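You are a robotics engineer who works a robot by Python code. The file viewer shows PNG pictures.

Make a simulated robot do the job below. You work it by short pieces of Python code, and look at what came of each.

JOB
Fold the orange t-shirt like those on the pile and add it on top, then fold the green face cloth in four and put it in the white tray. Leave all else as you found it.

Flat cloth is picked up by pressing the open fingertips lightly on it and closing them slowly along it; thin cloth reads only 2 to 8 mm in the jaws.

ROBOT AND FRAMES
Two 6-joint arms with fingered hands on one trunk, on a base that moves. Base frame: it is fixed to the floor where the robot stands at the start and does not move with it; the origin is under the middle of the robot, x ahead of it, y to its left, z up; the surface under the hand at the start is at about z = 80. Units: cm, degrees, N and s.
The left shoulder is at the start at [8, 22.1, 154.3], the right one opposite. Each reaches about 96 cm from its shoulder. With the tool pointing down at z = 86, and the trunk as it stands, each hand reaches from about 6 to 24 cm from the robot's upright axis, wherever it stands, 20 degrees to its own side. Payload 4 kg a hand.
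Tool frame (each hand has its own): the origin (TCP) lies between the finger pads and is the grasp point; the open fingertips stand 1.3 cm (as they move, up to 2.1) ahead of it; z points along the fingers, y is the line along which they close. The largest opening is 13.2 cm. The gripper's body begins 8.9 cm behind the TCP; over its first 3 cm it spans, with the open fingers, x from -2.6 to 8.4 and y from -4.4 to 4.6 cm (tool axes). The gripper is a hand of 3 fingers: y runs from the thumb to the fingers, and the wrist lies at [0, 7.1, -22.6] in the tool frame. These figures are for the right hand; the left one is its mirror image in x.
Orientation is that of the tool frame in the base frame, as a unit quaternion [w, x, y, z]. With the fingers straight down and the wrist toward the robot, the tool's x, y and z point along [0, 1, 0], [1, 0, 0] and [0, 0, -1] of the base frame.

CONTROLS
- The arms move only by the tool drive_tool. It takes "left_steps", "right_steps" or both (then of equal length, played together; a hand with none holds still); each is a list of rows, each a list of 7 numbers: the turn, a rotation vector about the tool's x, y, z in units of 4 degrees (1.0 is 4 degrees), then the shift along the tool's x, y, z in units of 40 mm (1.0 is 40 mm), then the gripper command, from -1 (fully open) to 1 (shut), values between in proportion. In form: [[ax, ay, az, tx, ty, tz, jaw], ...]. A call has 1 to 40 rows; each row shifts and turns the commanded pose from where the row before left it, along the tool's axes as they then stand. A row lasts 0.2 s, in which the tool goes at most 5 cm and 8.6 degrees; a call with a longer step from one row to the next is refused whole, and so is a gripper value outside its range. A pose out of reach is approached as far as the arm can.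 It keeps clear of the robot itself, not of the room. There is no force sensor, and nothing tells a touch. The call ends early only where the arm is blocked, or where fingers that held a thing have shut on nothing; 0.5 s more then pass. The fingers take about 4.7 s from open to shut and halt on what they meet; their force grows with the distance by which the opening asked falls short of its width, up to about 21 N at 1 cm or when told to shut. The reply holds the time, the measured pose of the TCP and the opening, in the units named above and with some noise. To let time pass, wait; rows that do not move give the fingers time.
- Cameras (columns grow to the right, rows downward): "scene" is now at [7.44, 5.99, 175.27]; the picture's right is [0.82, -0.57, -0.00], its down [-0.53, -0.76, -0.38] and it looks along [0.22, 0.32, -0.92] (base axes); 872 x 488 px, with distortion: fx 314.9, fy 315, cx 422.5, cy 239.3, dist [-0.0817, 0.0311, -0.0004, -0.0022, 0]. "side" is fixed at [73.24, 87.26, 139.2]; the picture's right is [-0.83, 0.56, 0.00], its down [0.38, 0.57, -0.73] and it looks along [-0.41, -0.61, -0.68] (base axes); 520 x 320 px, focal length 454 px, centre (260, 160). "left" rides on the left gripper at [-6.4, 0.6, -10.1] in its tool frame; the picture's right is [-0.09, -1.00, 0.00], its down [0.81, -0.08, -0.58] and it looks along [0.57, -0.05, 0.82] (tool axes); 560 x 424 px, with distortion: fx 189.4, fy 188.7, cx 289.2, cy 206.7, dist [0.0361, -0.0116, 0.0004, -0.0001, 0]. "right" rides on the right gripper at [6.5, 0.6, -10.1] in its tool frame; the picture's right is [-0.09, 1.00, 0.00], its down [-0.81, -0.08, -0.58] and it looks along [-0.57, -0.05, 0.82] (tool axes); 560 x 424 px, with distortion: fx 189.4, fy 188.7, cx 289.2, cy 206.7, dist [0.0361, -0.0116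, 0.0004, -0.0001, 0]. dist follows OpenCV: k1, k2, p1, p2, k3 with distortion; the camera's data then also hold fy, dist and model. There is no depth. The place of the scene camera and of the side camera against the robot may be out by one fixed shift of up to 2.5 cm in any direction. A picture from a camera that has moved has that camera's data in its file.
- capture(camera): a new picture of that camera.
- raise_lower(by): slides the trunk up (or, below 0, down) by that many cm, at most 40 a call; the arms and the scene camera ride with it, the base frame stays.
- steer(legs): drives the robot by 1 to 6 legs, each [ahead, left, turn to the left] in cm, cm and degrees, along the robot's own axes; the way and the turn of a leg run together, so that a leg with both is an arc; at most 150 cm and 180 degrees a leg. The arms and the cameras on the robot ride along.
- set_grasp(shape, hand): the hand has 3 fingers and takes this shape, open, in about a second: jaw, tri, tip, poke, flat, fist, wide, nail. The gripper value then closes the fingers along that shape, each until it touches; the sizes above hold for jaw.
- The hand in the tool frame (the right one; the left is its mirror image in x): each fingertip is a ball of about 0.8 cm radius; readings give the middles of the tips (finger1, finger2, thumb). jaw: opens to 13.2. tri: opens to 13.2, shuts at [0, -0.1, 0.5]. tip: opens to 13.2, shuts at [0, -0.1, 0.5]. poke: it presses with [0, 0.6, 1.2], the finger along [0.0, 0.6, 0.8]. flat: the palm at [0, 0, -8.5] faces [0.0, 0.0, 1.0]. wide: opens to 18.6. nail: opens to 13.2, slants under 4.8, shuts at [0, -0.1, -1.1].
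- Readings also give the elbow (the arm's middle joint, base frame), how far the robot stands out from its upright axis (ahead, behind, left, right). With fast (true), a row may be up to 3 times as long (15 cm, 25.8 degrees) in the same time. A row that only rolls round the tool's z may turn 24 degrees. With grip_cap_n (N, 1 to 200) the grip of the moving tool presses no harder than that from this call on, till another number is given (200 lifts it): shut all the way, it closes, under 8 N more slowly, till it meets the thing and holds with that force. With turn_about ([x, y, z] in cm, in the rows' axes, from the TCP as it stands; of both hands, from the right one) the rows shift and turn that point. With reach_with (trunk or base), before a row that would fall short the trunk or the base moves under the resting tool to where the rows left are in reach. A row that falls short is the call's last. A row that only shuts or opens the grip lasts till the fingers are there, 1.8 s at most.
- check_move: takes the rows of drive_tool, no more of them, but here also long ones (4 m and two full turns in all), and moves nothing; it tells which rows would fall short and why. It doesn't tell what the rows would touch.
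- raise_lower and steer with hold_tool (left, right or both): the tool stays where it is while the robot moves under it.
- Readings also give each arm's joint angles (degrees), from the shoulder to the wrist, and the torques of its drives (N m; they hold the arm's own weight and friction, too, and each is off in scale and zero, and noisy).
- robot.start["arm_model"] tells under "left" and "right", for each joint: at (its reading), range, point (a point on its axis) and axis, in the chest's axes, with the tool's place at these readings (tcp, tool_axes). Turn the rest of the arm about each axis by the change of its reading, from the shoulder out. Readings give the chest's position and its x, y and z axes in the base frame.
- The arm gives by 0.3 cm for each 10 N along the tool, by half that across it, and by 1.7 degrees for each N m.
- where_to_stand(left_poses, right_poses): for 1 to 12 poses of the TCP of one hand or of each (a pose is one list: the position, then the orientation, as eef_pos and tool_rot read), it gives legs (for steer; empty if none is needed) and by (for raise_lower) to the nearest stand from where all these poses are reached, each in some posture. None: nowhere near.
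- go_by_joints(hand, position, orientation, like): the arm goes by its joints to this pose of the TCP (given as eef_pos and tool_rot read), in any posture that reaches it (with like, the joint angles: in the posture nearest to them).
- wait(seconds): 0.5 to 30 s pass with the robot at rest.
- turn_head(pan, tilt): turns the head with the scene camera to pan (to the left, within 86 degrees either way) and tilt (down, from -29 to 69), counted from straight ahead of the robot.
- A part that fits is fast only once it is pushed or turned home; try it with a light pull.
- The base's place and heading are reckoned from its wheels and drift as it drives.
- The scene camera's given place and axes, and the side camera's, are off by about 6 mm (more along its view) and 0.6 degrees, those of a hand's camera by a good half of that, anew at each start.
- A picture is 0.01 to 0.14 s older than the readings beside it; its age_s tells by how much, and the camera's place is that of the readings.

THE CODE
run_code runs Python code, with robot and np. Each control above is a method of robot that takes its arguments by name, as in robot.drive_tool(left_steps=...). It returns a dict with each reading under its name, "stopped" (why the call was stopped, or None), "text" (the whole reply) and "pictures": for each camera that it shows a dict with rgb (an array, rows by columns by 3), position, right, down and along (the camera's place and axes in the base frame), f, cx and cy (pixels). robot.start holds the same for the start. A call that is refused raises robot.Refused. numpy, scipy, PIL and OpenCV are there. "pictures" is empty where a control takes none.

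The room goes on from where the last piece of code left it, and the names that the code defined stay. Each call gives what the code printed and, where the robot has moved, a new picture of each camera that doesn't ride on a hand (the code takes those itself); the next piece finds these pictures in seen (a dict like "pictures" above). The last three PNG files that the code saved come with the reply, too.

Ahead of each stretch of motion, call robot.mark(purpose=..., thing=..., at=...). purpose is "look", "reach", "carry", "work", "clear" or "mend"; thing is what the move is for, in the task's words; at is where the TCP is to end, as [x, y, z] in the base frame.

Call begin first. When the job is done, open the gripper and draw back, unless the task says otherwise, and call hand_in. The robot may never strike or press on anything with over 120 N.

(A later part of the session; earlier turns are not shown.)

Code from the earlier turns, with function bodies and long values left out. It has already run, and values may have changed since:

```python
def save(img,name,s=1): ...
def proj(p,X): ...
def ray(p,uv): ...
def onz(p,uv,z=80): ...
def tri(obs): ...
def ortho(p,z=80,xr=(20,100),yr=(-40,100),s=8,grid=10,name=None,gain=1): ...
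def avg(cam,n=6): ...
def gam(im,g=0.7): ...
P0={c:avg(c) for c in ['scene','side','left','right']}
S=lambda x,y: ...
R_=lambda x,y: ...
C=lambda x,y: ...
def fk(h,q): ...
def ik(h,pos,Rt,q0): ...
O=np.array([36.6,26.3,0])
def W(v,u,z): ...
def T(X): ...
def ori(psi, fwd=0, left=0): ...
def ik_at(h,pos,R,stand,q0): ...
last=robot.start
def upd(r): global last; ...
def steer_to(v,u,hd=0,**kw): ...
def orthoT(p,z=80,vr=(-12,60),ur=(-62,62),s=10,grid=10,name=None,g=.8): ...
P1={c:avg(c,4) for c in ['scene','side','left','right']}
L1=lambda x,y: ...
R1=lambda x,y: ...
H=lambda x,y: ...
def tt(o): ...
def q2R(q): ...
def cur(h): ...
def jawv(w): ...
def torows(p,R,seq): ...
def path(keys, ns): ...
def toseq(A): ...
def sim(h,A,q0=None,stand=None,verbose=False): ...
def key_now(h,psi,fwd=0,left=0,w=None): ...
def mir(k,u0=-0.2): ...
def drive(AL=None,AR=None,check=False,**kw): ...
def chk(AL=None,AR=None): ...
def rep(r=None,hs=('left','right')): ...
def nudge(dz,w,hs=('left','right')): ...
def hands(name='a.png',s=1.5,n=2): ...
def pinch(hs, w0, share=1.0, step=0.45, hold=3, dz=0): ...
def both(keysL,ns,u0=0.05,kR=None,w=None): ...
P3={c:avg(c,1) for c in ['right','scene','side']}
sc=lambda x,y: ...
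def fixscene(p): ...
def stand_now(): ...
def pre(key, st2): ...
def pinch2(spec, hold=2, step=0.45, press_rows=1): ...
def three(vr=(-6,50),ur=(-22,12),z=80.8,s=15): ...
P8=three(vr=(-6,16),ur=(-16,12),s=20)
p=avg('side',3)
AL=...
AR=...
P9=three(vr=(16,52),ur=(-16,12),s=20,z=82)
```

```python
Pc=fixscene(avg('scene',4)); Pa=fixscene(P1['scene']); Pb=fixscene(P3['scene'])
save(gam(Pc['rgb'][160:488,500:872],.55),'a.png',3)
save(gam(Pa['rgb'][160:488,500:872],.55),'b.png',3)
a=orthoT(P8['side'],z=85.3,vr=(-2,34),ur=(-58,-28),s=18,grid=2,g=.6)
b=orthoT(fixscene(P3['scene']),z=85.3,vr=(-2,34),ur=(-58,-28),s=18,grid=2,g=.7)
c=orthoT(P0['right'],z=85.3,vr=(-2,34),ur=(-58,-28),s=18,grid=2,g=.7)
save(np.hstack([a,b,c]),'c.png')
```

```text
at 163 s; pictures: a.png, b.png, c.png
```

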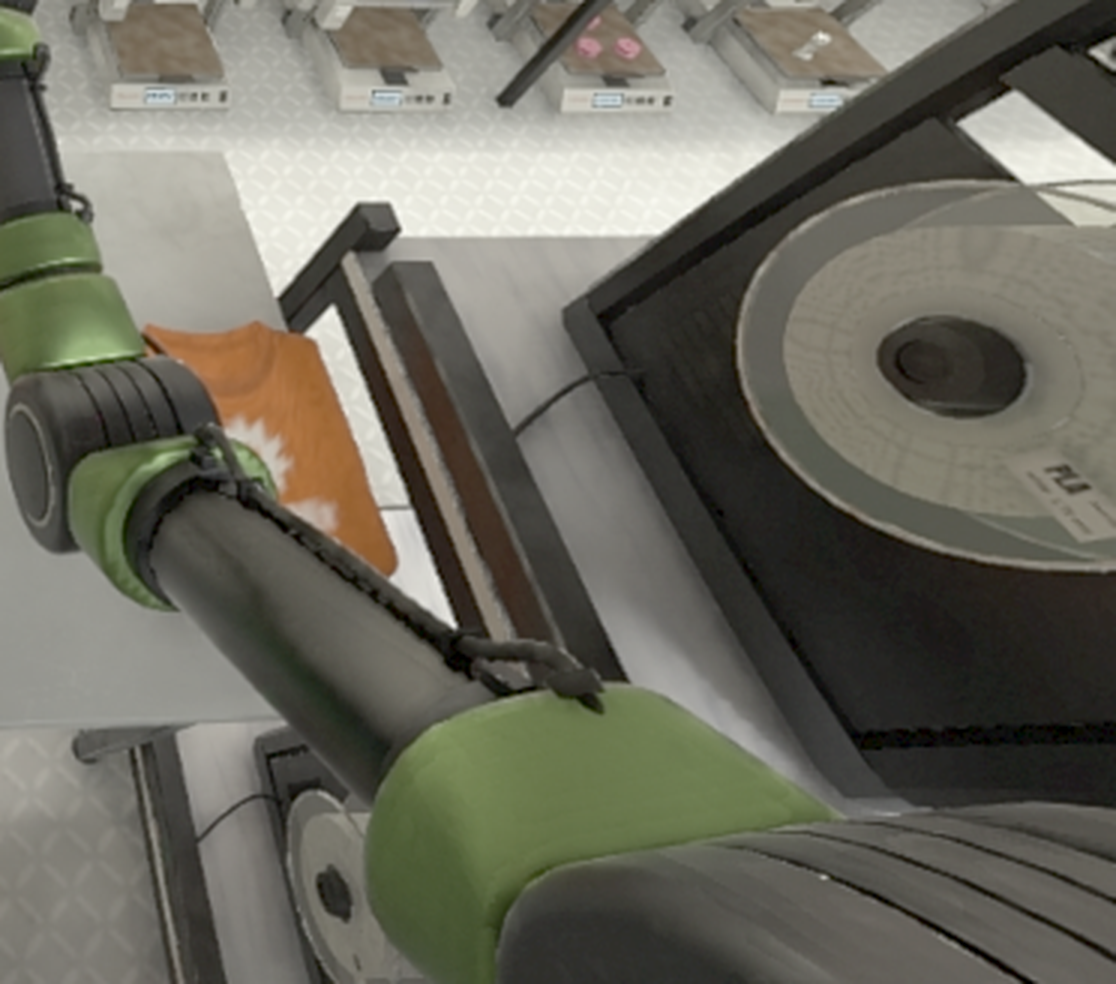

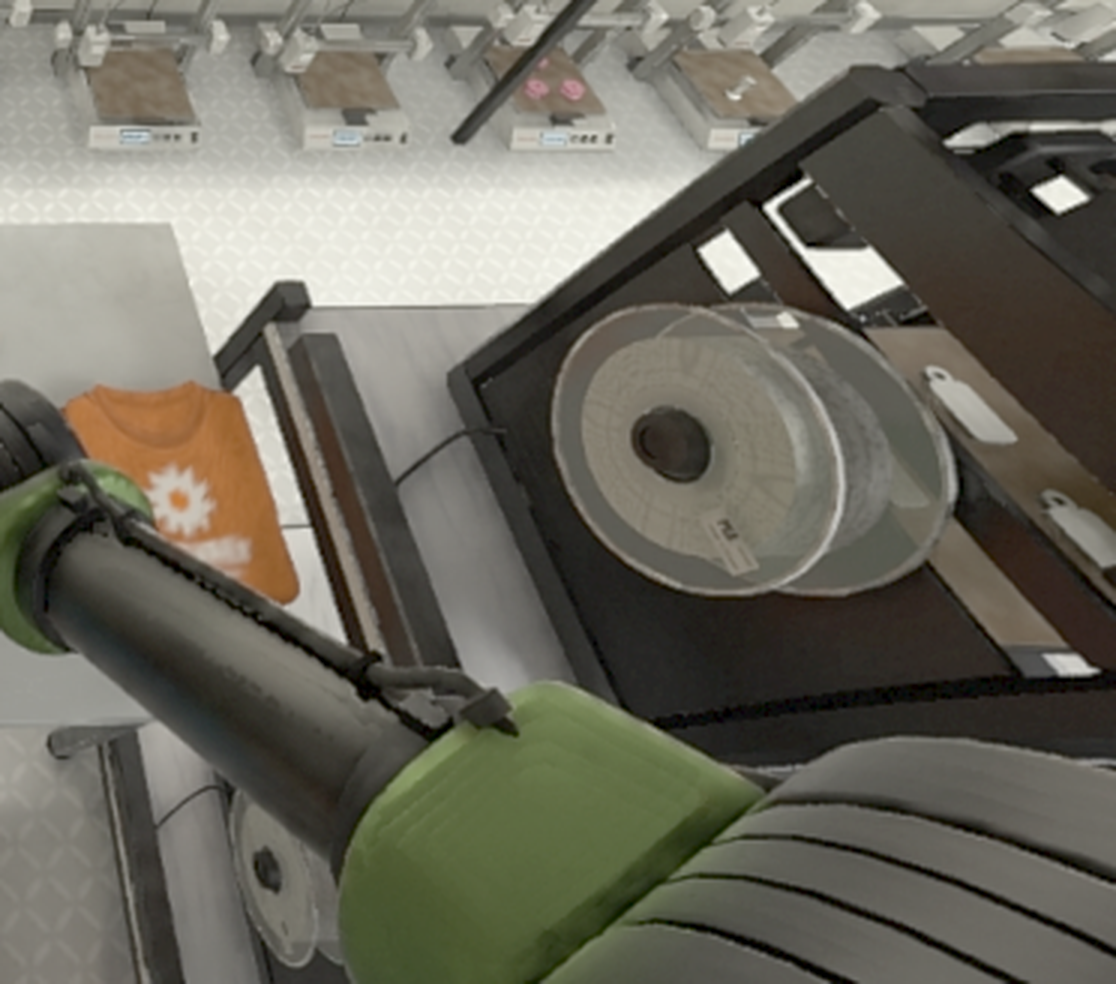

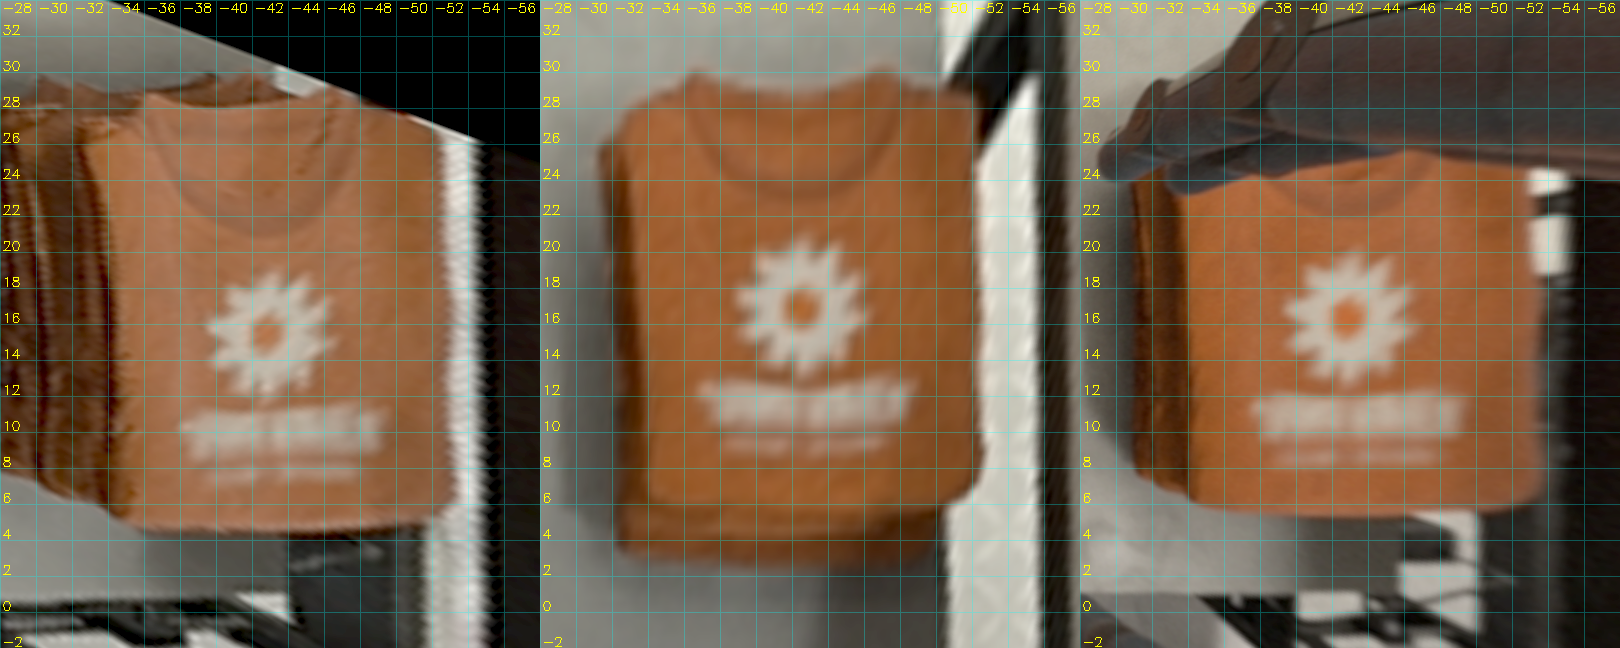

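```python
Z=lambda x,y:[500+x/3-.33,160+y/3-.33]
for nm,a,b in [('post top',(358,203),(278,282)),('strip far',(392,263),(302,335)),('printer base far',(565,312),(448,372)),('spool hub',(915,362),(655,432)),('spool left rim',(738,350),(553,430)),('foot',(78,748),(52,742)),('low spool',(335,893),(267,868))]:
    print(nm,tt([(Pc,Z(*a)),(Pa,Z(*b))]))
for st in [(-27,-15,137.3,-22),(-27,-17,142,-25)]:
  print(st)
  kR=[(35,-48,108,-100,20,0,0),(25,-48.3,103,-100,15,0,0),(14,-48.6,95,-100,10,0,0),(8,-48.8,88,-100,10,0,0)]
  kL=[(35,-36.2,108,100,20,0,0),(25,-36.5,103,100,15,0,0),(14,-36.8,95,100,10,0,0),(8,-37,88,100,10,0,0)]
  sim('right',np.array(kR,float),q0=[-10,10,0,110,30,-90,110],stand=st,verbose=True)
  sim('left',np.array(kL,float),q0=[-10,10,0,110,30,-90,110],stand=st,verbose=True)
```

```text
post top (array([ 36.51, -55.07,  94.51]), [0.13, 0.13])
strip far (array([ 29.58, -55.19,  95.24]), [0.2, 0.2])
printer base far (array([ 26.56, -71.67,  92.23]), [0.34, 0.34])
spool hub (array([  9.51, -66.07, 115.63]), [0.4, 0.4])
spool left rim (array([ 12.4 , -62.86, 110.68]), [0.09, 0.09])
foot (array([  1.15, -43.1 ,  21.72]), [0.27, 0.27])
low spool (array([-15.89, -60.67,  45.87]), [0.09, 0.09])
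(-27, -15, 137.3, -22)
[  35.  -48.  108. -100.   20.    0.    0.] [  -5.   40.    0.   86.   48. -106.   99.] 0.0 elb [ -2. -46. 111.] wr [ 26. -55. 129.]
[  25.   -48.3  103.  -100.    15.     0.     0. ] [  -2.   27.    0.  102.   50. -113.  102.] 0.0 elb [ -9. -45. 106.] wr [ 18. -55. 124.]
[  14.   -48.6   95.  -100.    10.     0.     0. ] [   2.    9.    0.  114.   49. -115.   97.] 0.7 elb [-19. -43. 101.] wr [  9. -55. 117.]
[   8.   -48.8   88.  -100.    10.     0.     0. ] [   7.   -2.    0.  115.   46. -112.   87.] 0.0 elb [-26. -40. 100.] wr [  3. -56. 110.]
right max err 0.69 max step 30.4 qmin [  -5.   -2.    0.   86.   46. -115.   87.] qmax [   7.   40.    0.  115.   50. -106.  102.]
[ 35.  -36.2 108.  100.   20.    0.    0. ] [-18.  31.   0. 104.  15. -90. 139.] 0.0 elb [  6. -12. 107.] wr [ 26. -29. 129.]
[ 25.  -36.5 103.  100.   15.    0.    0. ] [-25.  20.   0. 114.  12. -91. 147.] 0.0 elb [ -1. -10. 103.] wr [ 18. -30. 124.]
[ 14.  -36.8  95.  100.   10.    0.    0. ] [-35.   7.   0. 118.   8. -83. 156.] 0.0 elb [ -7.  -4. 101.] wr [  9. -30. 117.]
[  8. -37.  88. 100.  10.   0.   0.] [-44.  -2.   0. 115.   2. -71. 162.] 0.0 elb [-11.  -0. 100.] wr [  3. -30. 110.]
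left max err 0.0 max step 28.7 qmin [-44.  -2.   0. 104.   2. -91. 139.] qmax [-18.  31.   0. 118.  15. -71. 162.]
(-27, -17, 142, -25)
[  35.  -48.  108. -100.   20.    0.    0.] [ -10.   38.    0.   82.   46. -100.   95.] 0.0 elb [ -4. -47. 115.] wr [ 26. -55. 129.]
[  25.   -48.3  103.  -100.    15.     0.     0. ] [  -8.   24.    0.   98.   47. -107.   98.] 0.0 elb [-12. -46. 109.] wr [ 18. -55. 124.]
[  14.   -48.6   95.  -100.    10.     0.     0. ] [  -3.    8.    0.  108.   46. -109.   93.] 0.0 elb [-21. -44. 105.] wr [  9. -56. 117.]
[   8.   -48.8   88.  -100.    10.     0.     0. ] [   0.   -3.    0.  109.   44. -104.   83.] 0.0 elb [-28. -41. 104.] wr [  3. -56. 110.]
right max err 0.0 max step 27.9 qmin [ -10.   -3.    0.   82.   44. -109.   83.] qmax [   0.   38.    0.  109.   47. -100.   98.]
[ 35.  -36.2 108.  100.   20.    0.    0. ] [-13.  24.   0. 107.  16. -86. 136.] 0.0 elb [  4. -12. 109.] wr [ 26. -29. 129.]
[ 25.  -36.5 103.  100.   15.    0.    0. ] [-20.  12.   0. 116.  13. -85. 144.] 0.0 elb [ -3.  -9. 106.] wr [ 18. -30. 124.]
[ 14.  -36.8  95.  100.   10.    0.    0. ] [-31.  -1.   0. 118.   9. -76. 154.] 0.0 elb [ -9.  -3. 105.] wr [  9. -30. 117.]
[  8. -37.  88. 100.  10.   0.   0.] [-40.  -8.   0. 113.   3. -63. 161.] 0.0 elb [-11.   1. 104.] wr [  3. -30. 110.]
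left max err 0.0 max step 26.2 qmin [-40.  -8.   0. 107.   3. -86. 136.] qmax [-13.  24.   0. 118.  16. -63. 161.]
at 163 s; pictures: none, as the robot has not moved
```

```python
v0,u0,h0=stand_now(); st=(v0,u0,152.3,h0)
k=[(26.6,-2.6,81.9,0,12,0,0),(31,-2.6,92,0,26,0,0),(38,-4,104,0,42,0,0),(38,-20,110,0,50,0,0),(36,-42,109,0,50,0,0),(25,-42.3,104,0,46,0,0),(14,-42.7,96,0,42,0,0),(8,-43,88.5,0,42,0,0)]
o=sim('right',np.array(k,float),q0=[-25,30,0,50,20,-100,30],stand=st,verbose=True)
AR=path([(48,-11.2,107.5,-130,6,0,3.5),(36,-6,98,-65,16,0,4.4),(26.6,-2.6,88,0,14,0,5)],[9,9])
o=sim('right',AR,stand=st)
print([round(x[0][5]) for x in o])
```

```text
[26.6 -2.6 81.9  0.  12.   0.   0. ] [-25.  31.   0.  37.  11. -93.  23.] 0.0 elb [  1. -15. 122.] wr [ 29.  -3. 105.]
[31.  -2.6 92.   0.  26.   0.   0. ] [ -25.   21.    0.   70.    6. -103.   26.] 0.0 elb [ -4. -17. 119.] wr [ 27.  -3. 115.]
[ 38.  -4. 104.   0.  42.   0.   0.] [ -24.   22.    0.   85.   -1. -105.   23.] 0.0 elb [ -3. -17. 119.] wr [ 28.  -4. 125.]
[ 38. -20. 110.   0.  50.   0.   0.] [  -6.   14.    0.  105.   -1. -109.    5.] 0.0 elb [ -6. -23. 117.] wr [ 25. -20. 130.]
[ 36. -42. 109.   0.  50.   0.   0.] [  23.   15.    0.  101.    4. -107.  -21.] 0.0 elb [ -7. -30. 117.] wr [ 23. -42. 129.]
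[ 25.  -42.3 104.    0.   46.    0.    0. ] [  29.    1.    0.  112.    3. -108.  -28.] 0.0 elb [-15. -26. 115.] wr [ 14. -42. 125.]
[ 14.  -42.7  96.    0.   42.    0.    0. ] [ 38. -13.   0. 114.   1. -99. -38.] 0.0 elb [-23. -21. 115.] wr [  4. -43. 117.]
[  8.  -43.   88.5   0.   42.    0.    0. ] [ 47. -19.   0. 106.   1. -86. -48.] 0.0 elb [-25. -18. 116.] wr [ -2. -43. 110.]
right max err 0.0 max step 32.8 qmin [ -25.  -19.    0.   37.   -1. -109.  -48.] qmax [ 47.  31.   0. 114.  11. -86.  26.]
right max err 0.0 max step 8.0 qmin [ -25.   23.    0.   60.   11. -107.   26.] qmax [ -8.  36.   0.  75.  37. -70. 126.]
[-70, -72, -75, -77, -80, -83, -86, -89, -92, -94, -97, -99, -101, -103, -105, -106, -106, -107]
at 163 s; pictures: none, as the robot has not moved
```

```python
robot.mark(purpose='reach',thing='orange t-shirt',at=W(26.6,-2.6,88).tolist())
upd(robot.raise_lower(by=15)); rep()
AR=path([key_now('right',-130,6,0),(36,-6,98,-65,17,0,4.4),(26.6,-2.6,88,0,16,0,5.2)],[9,9])
AL=path([key_now('left',130,6,0),(36,20,105,110,5,0,3.5),(22,26,102,90,3,0,3.5)],[9,9])
chk(AL,AR)
drive(AL,AR)
p=hands(n=3)
a=orthoT(p['right'],z=81.5,vr=(16,52),ur=(-16,12),s=20,grid=2)
b=orthoT(avg('side',3),z=82,vr=(16,52),ur=(-16,12),s=20,grid=2,g=.6)
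c=orthoT(fixscene(avg('scene',3)),z=82,vr=(16,52),ur=(-16,12),s=20,grid=2,g=.7)
save(np.hstack([a,b,c]),'b.png')
```

```text
l [ 47.9    6.09 107.44] w 3.46 tipz [0.61 0.53 0.44] tipy [ 2.68  2.61 -2.69] tq [ 1.01 19.99  0.89  6.45  0.35  0.39 -0.08]
r [ 48.03 -11.21 107.44] w 3.52 tipz [0.54 0.49 0.38] tipy [ 2.6   2.68 -2.7 ] tq [ 0.93 23.   -0.2   6.69  0.22  0.02  0.04]
left n 18 max turn 2.3 max shift 2.3
right n 18 max turn 7.4 max shift 1.9
every row is in reach
left at [ 22.17  25.95 101.69] err [ 0.17 -0.05 -0.31] ang 0.5 w 3.39 tips [[-1.12, 2.53, 0.64], [1.23, 2.5, 0.53], [-0.05, -2.69, 0.44]] tq [0.99, 11.1, 1.11, 5.46, 0.49, 0.02, -0.04]
right at [26.62 -2.58 88.11] err [0.02 0.02 0.11] ang 0.2 w 5.06 tips [[1.16, 3.4, 0.53], [-1.08, 3.4, 0.46], [-0.03, -3.48, 0.42]] tq [1.33, 17.64, -0.3, 5.68, -0.02, -0.58, 0.02]
at 171 s; pictures: scene, side, a.png, b.png
```

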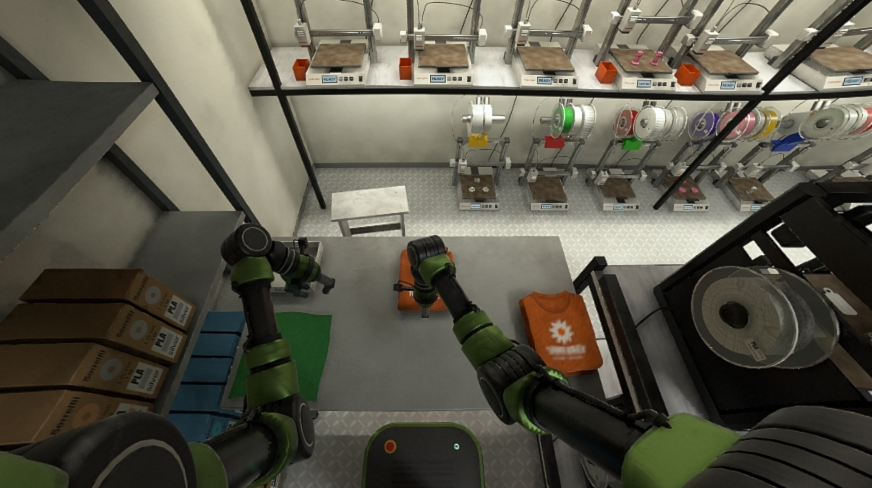

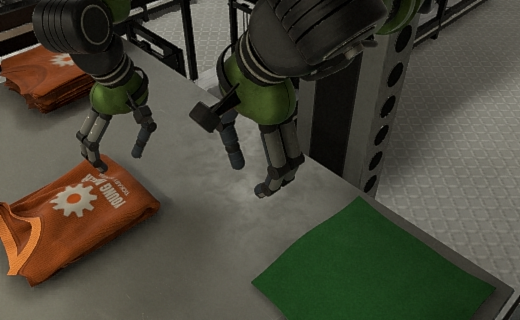

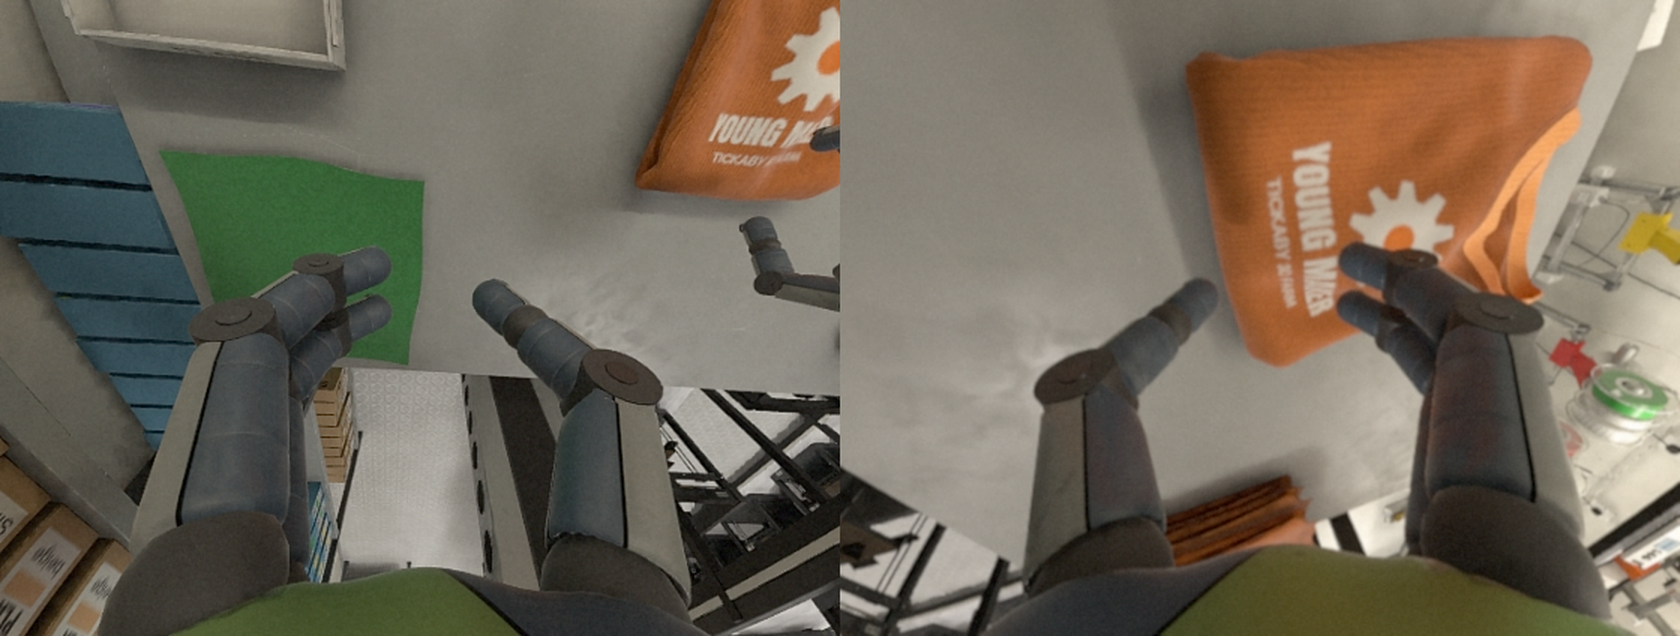

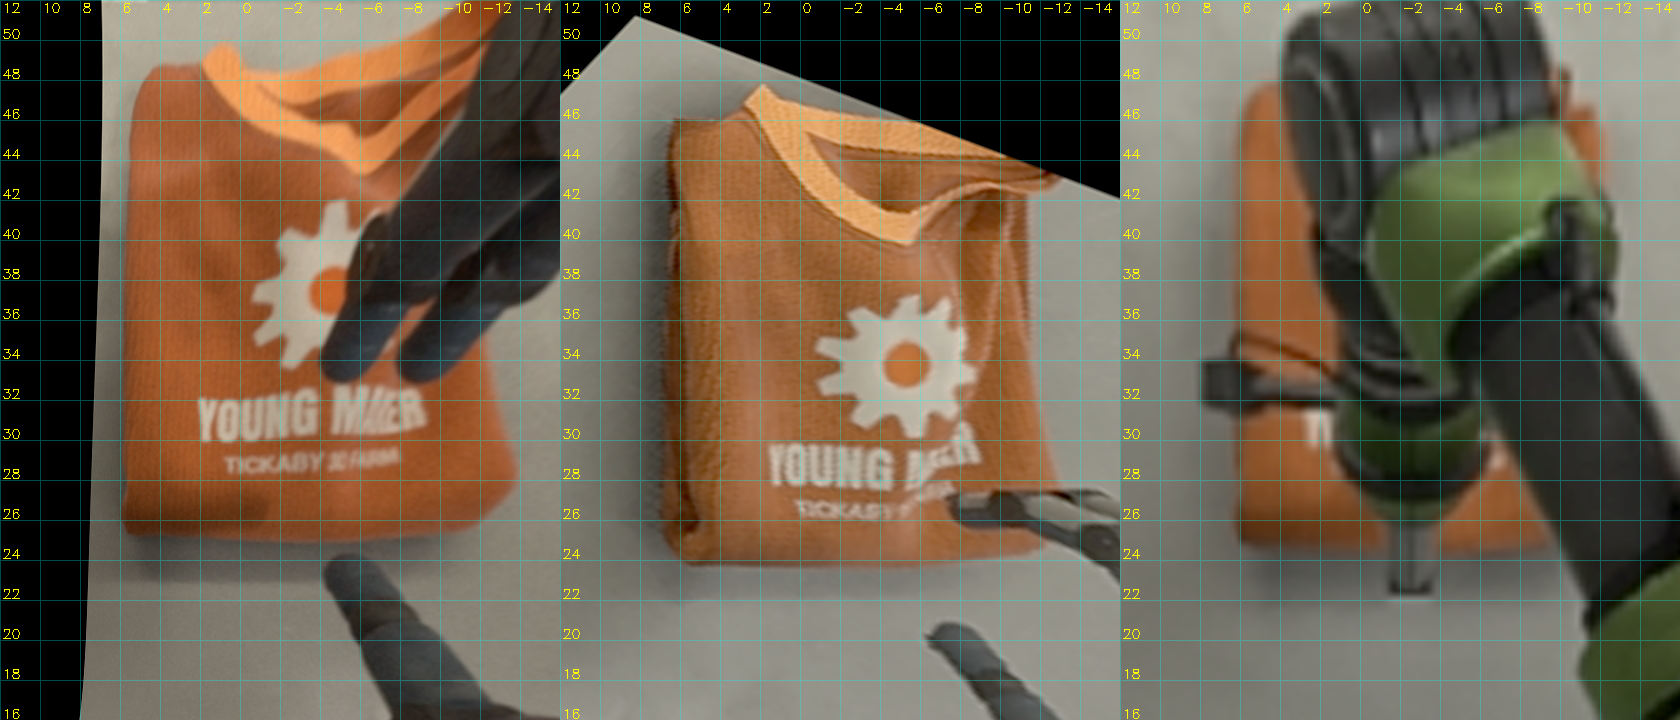

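```python
print('gear',tt([(p['left'],L1(836,55)),(p['right'],R1(1400,238))]))
AR=path([key_now('right',0,16,0,5.2),(26.5,-2.8,84,0,13,0,5.2),(26.5,-2.8,82.05,0,13,0,5.2)],[4,4])
robot.mark(purpose='reach',thing='orange t-shirt',at=W(26.5,-2.8,82).tolist())
drive(None,AR)
p=hands('b.png')
q=avg('side',3); save(gam(q['rgb'][100:320,0:260],.6),'a.png',4)
```

```text
gear (array([36.09, -3.52, 83.35]), [0.02, 0.02])
right at [26.53 -2.82 82.21] err [ 0.03 -0.02  0.16] ang 0.2 w 5.09 tips [[1.16, 3.4, 0.53], [-1.08, 3.4, 0.46], [-0.03, -3.48, 0.42]] tq [1.52, 17.46, -0.28, 4.25, -0.01, -0.44, 0.03]
at 173 s; pictures: scene, side, b.png, a.png
```

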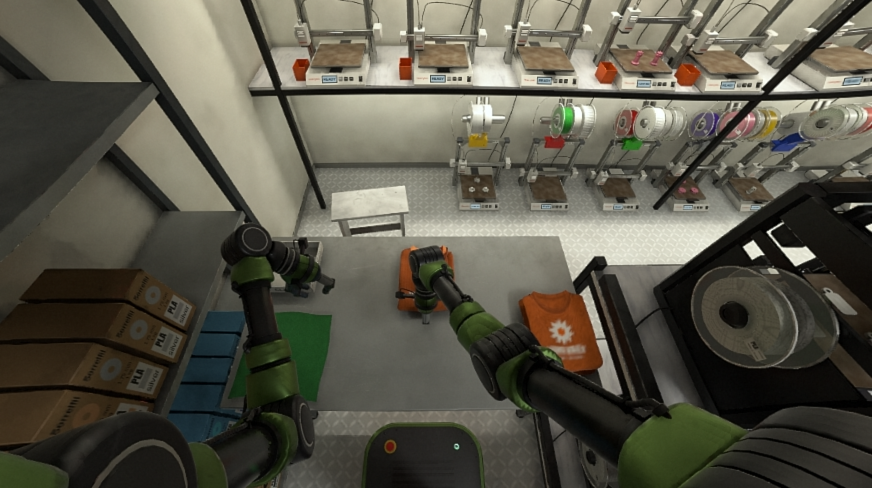

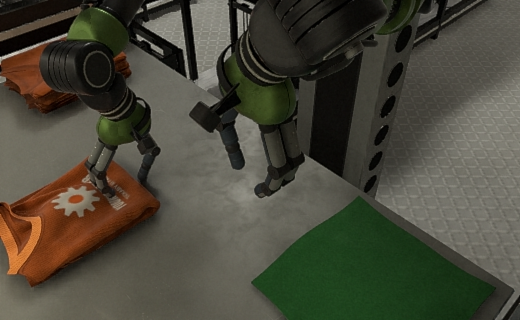

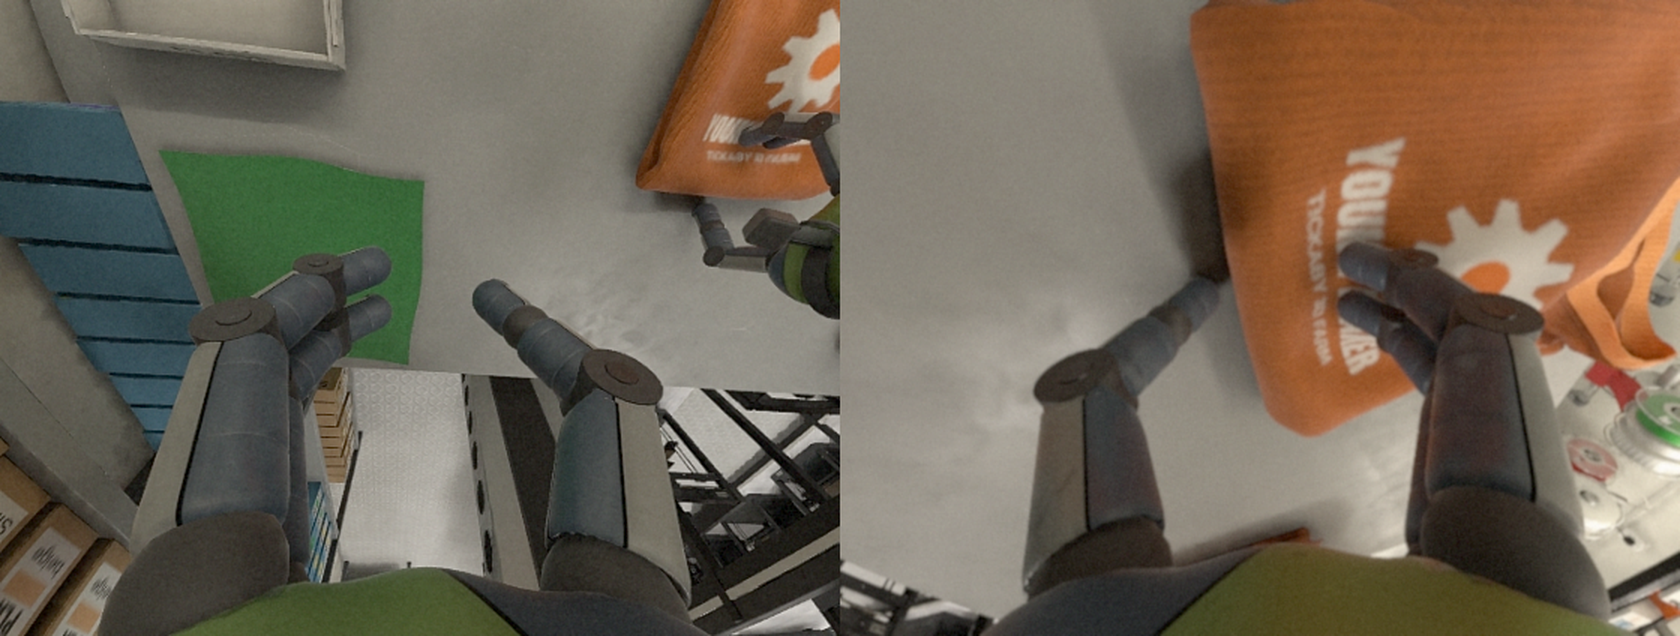

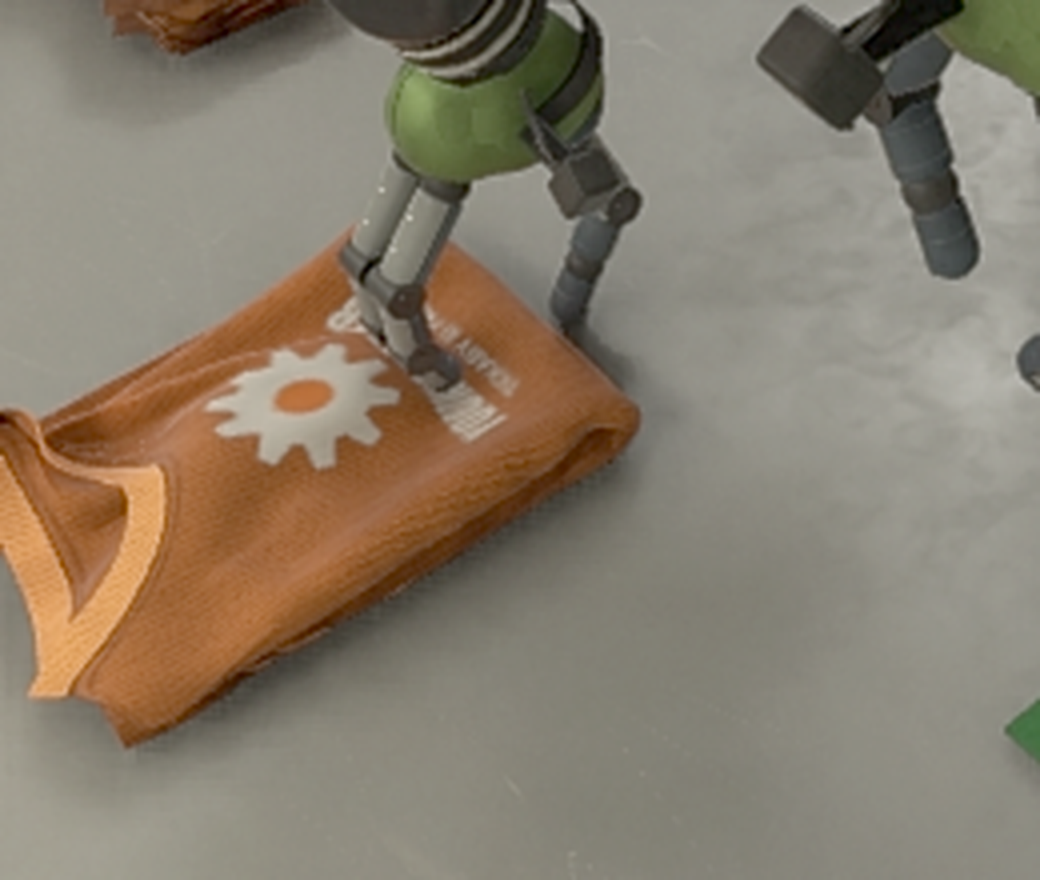

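```python
robot.mark(purpose='work',thing='orange t-shirt',at=W(28.3,-2.8,82.2).tolist())
def off(w,f): return T(O+ori(0,f,0)@np.array([0,w/2+.8,.5]))
pf=np.array([26.53,-2.82,82.21])+off(5.1,13)
A=[]
for w in np.linspace(5.1,0,12)[1:]:
    we=max(w,1.6); f=13+11*(5.1-we)/3.5
    A.append([*(pf-off(we,f)),0,f,0,w])
A=np.array(A+[A[-1]]*2); print(A[[0,-1]])
drive(None,A)
p=hands('b.png')
q=avg('side',3); save(gam(q['rgb'][100:320,0:260],.6),'a.png',4)
```

```text
[[26.76 -2.82 82.18  0.   14.46  0.    4.64]
 [28.24 -2.82 82.28  0.   24.    0.    0.  ]]
right at [28.16 -2.84 82.18] err [-0.08 -0.02 -0.1 ] ang 0.3 w 1.18 tips [[1.2, 0.78, 0.3], [-1.24, 1.11, 0.42], [0.01, -0.84, 0.07]] tq [0.98, 16.12, -0.1, 5.37, -0.06, -0.61, 0.09]
at 176 s; pictures: scene, side, b.png, a.png
```

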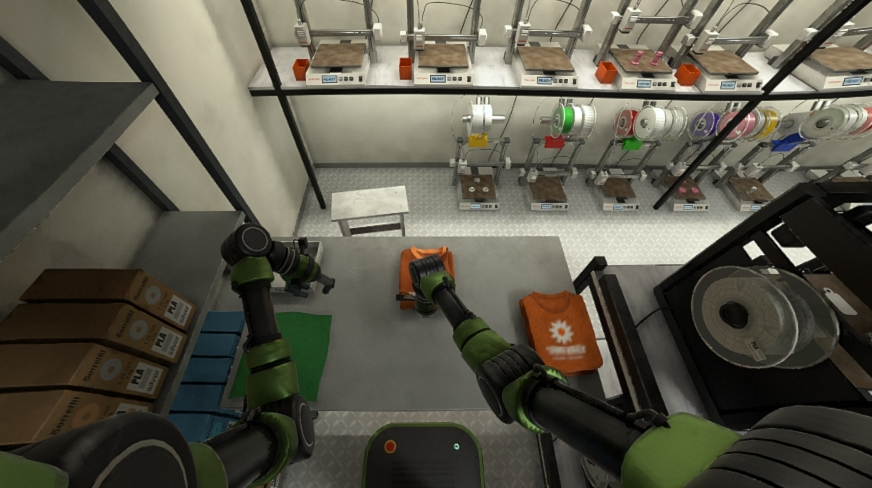

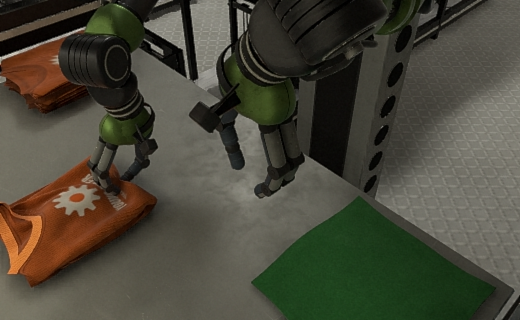

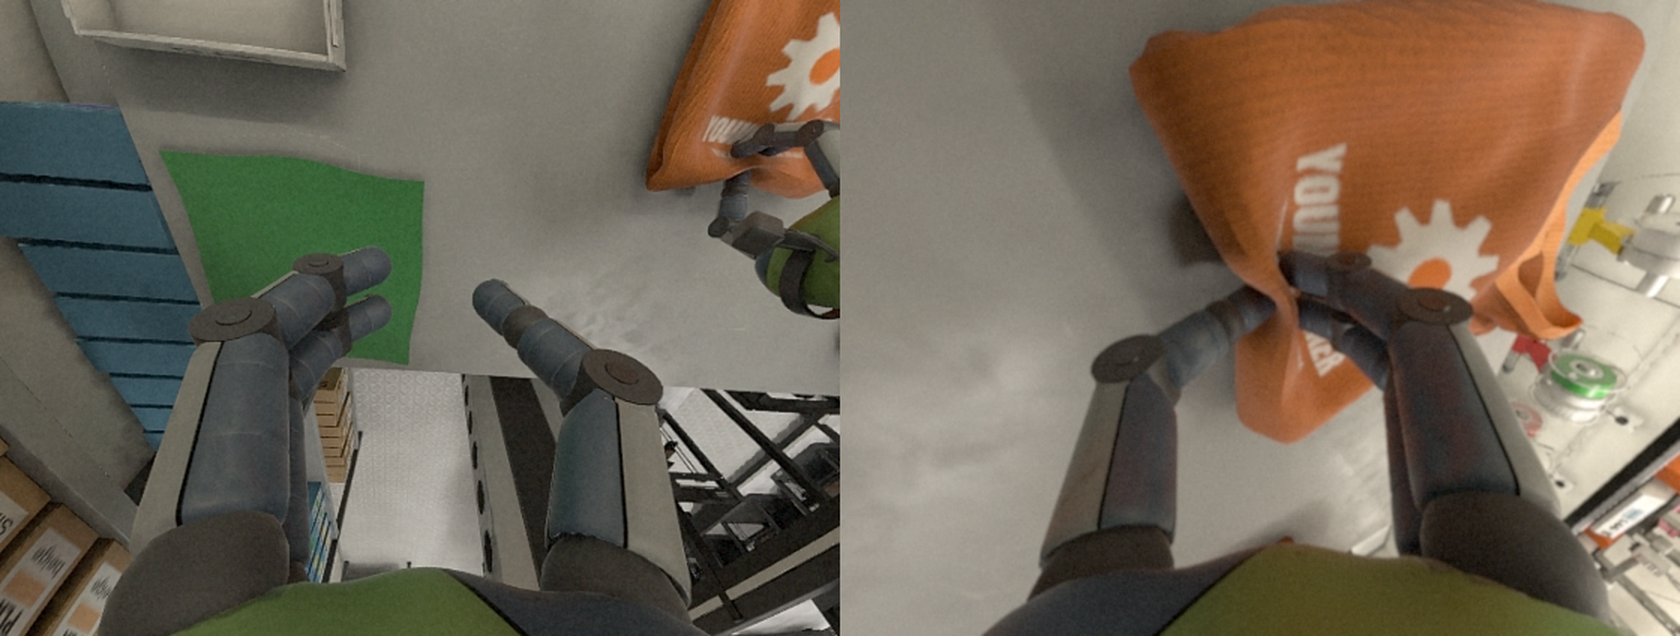

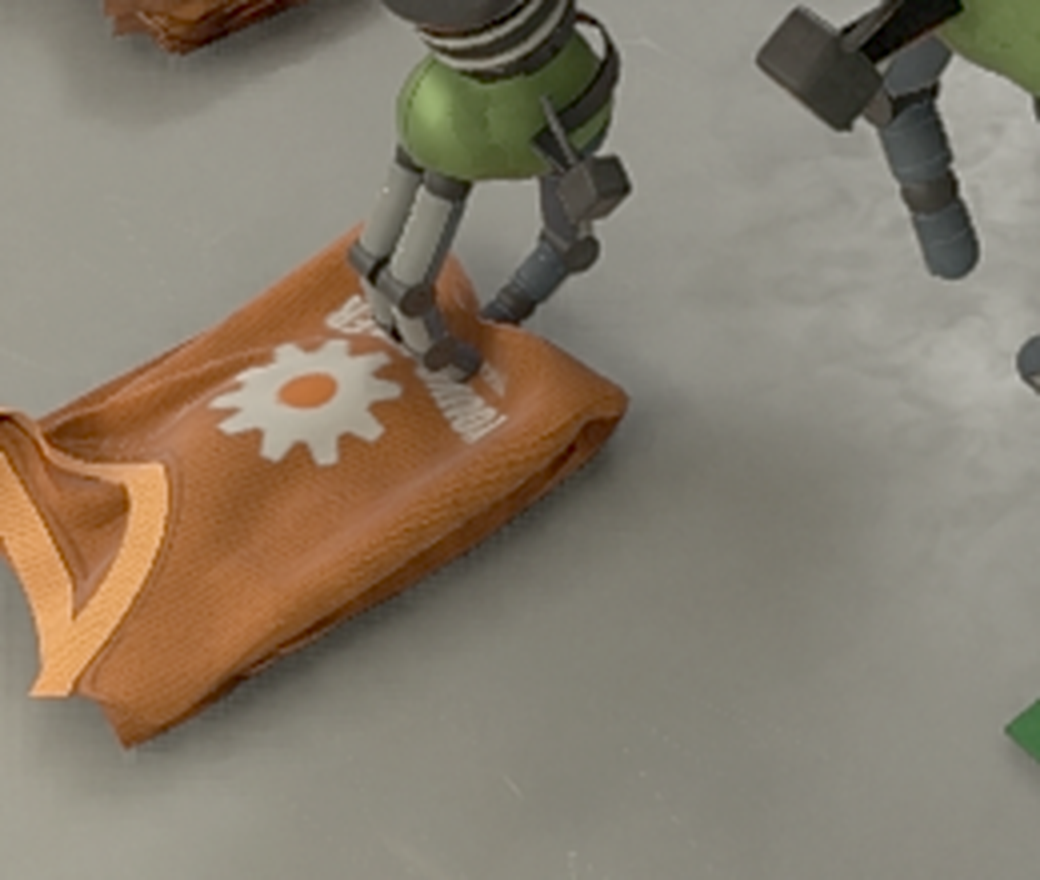

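```python
robot.mark(purpose='carry',thing='orange t-shirt',at=W(8.5,-43,88.5).tolist())
AR=path([key_now('right',0,24,0,0),(28.6,-2.8,86,0,27,0,0),(32,-2.8,95,0,35,0,0)],[4,7])
drive(None,AR)
p=hands('b.png')
q=avg('side',2); save(gam(q['rgb'][70:320,0:260],.6),'a.png',4)
```

```text
right at [31.96 -2.87 94.95] err [-0.04 -0.07 -0.05] ang 0.3 w 1.15 tips [[1.2, 0.78, 0.3], [-1.24, 1.11, 0.42], [0.01, -0.84, 0.07]] tq [0.81, 16.87, -0.17, 6.88, -0.24, -0.3, 0.15]
at 179 s; pictures: scene, side, b.png, a.png
```

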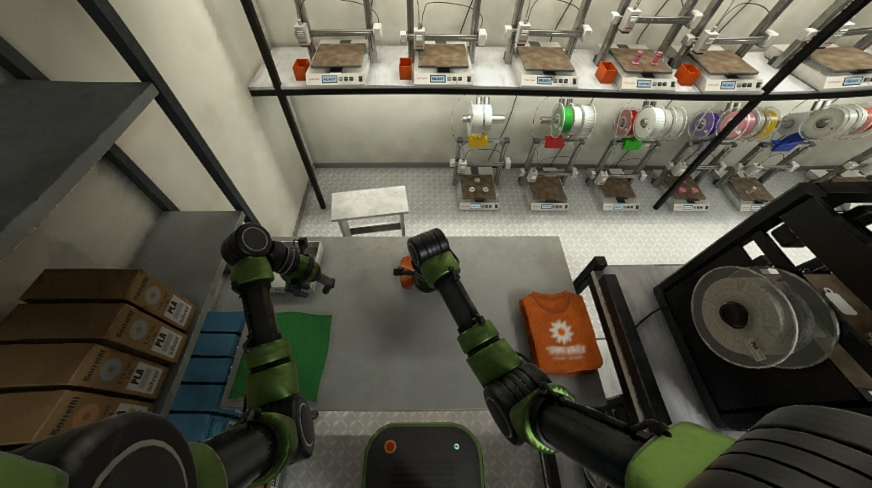

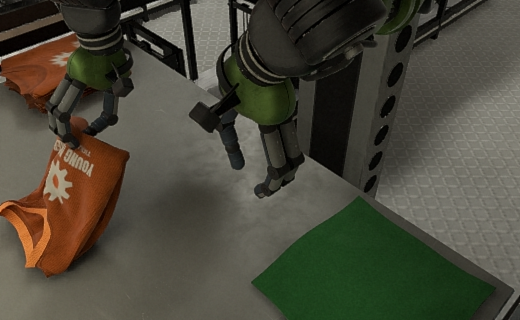

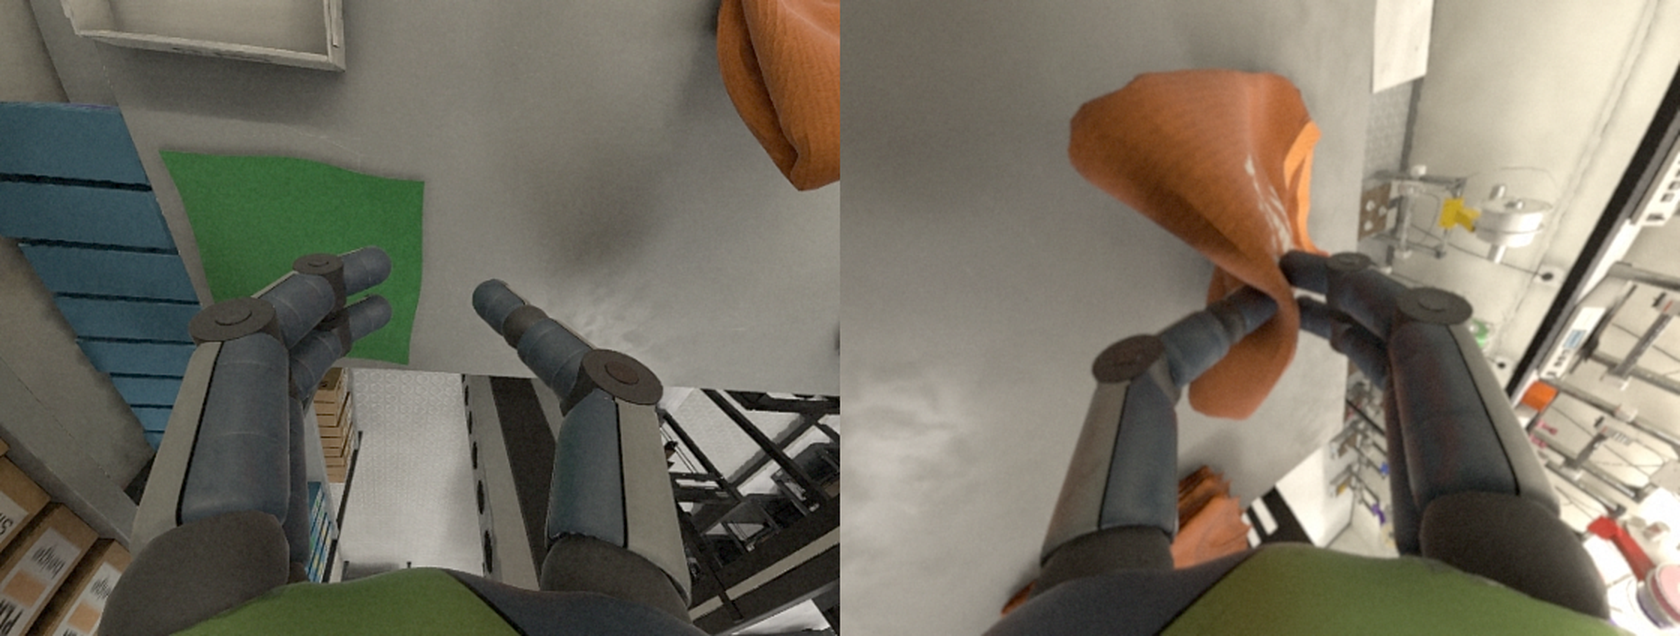

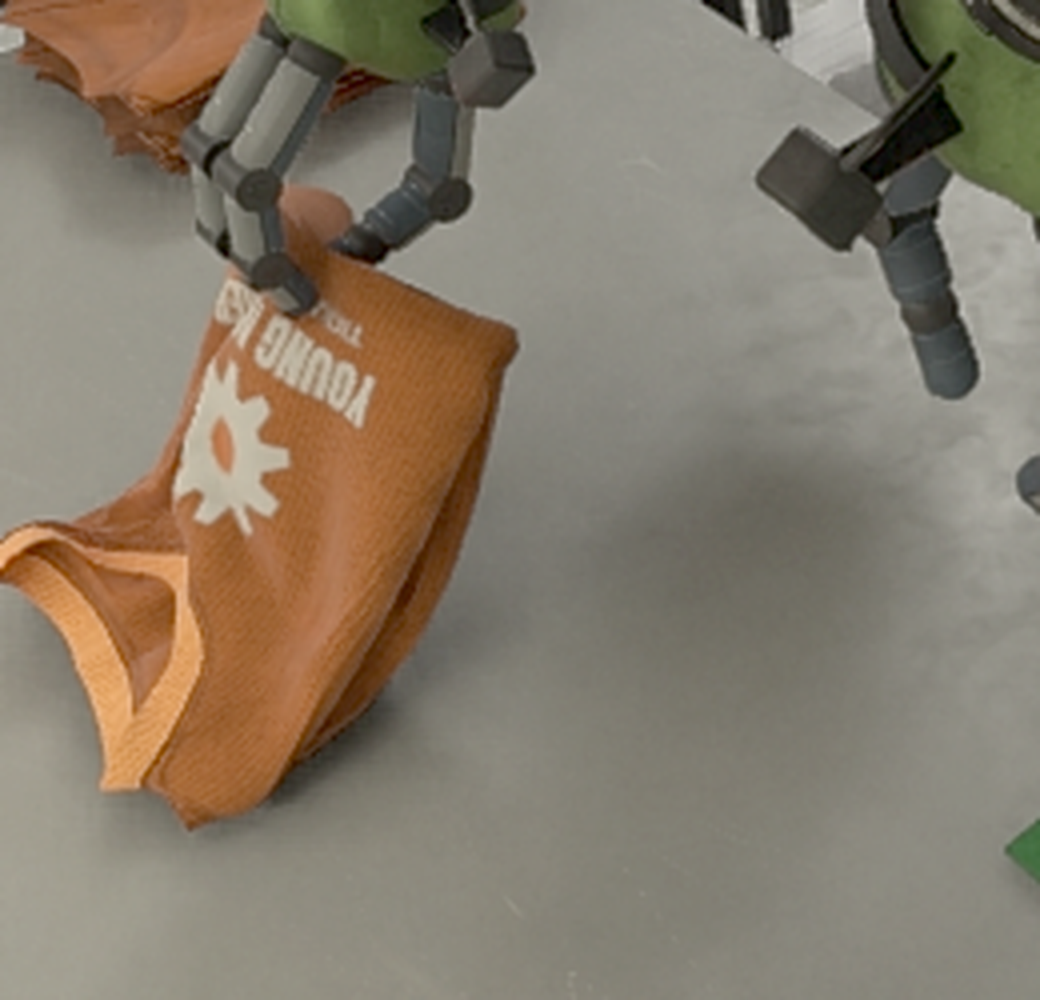

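```python
AR=path([key_now('right',0,35,0,0),(37.5,-5,103.5,0,38,0,0),(39,-13,105.5,0,40,0,0)],[7,7])
o=sim('right',AR); chk(None,AR)
drive(None,AR)
p=hands('b.png',n=1)
q=avg('side',1); save(gam(q['rgb'][0:250,0:260],.6),'a.png',4)
```

```text
right max err 0.0 max step 2.0 qmin [ -26.   18.    0.   81.   -0. -111.   14.] qmax [ -14.   23.    0.   91.    2. -103.   27.]
right n 14 max turn 0.5 max shift 2.0
every row is in reach
right at [ 38.93 -13.07 105.45] err [-0.07 -0.07 -0.05] ang 0.3 w 1.12 tips [[1.2, 0.78, 0.3], [-1.24, 1.11, 0.42], [0.01, -0.84, 0.07]] tq [1.24, 17.24, -0.34, 6.84, -0.25, -0.21, 0.06]
at 183 s; pictures: scene, side, b.png, a.png
```

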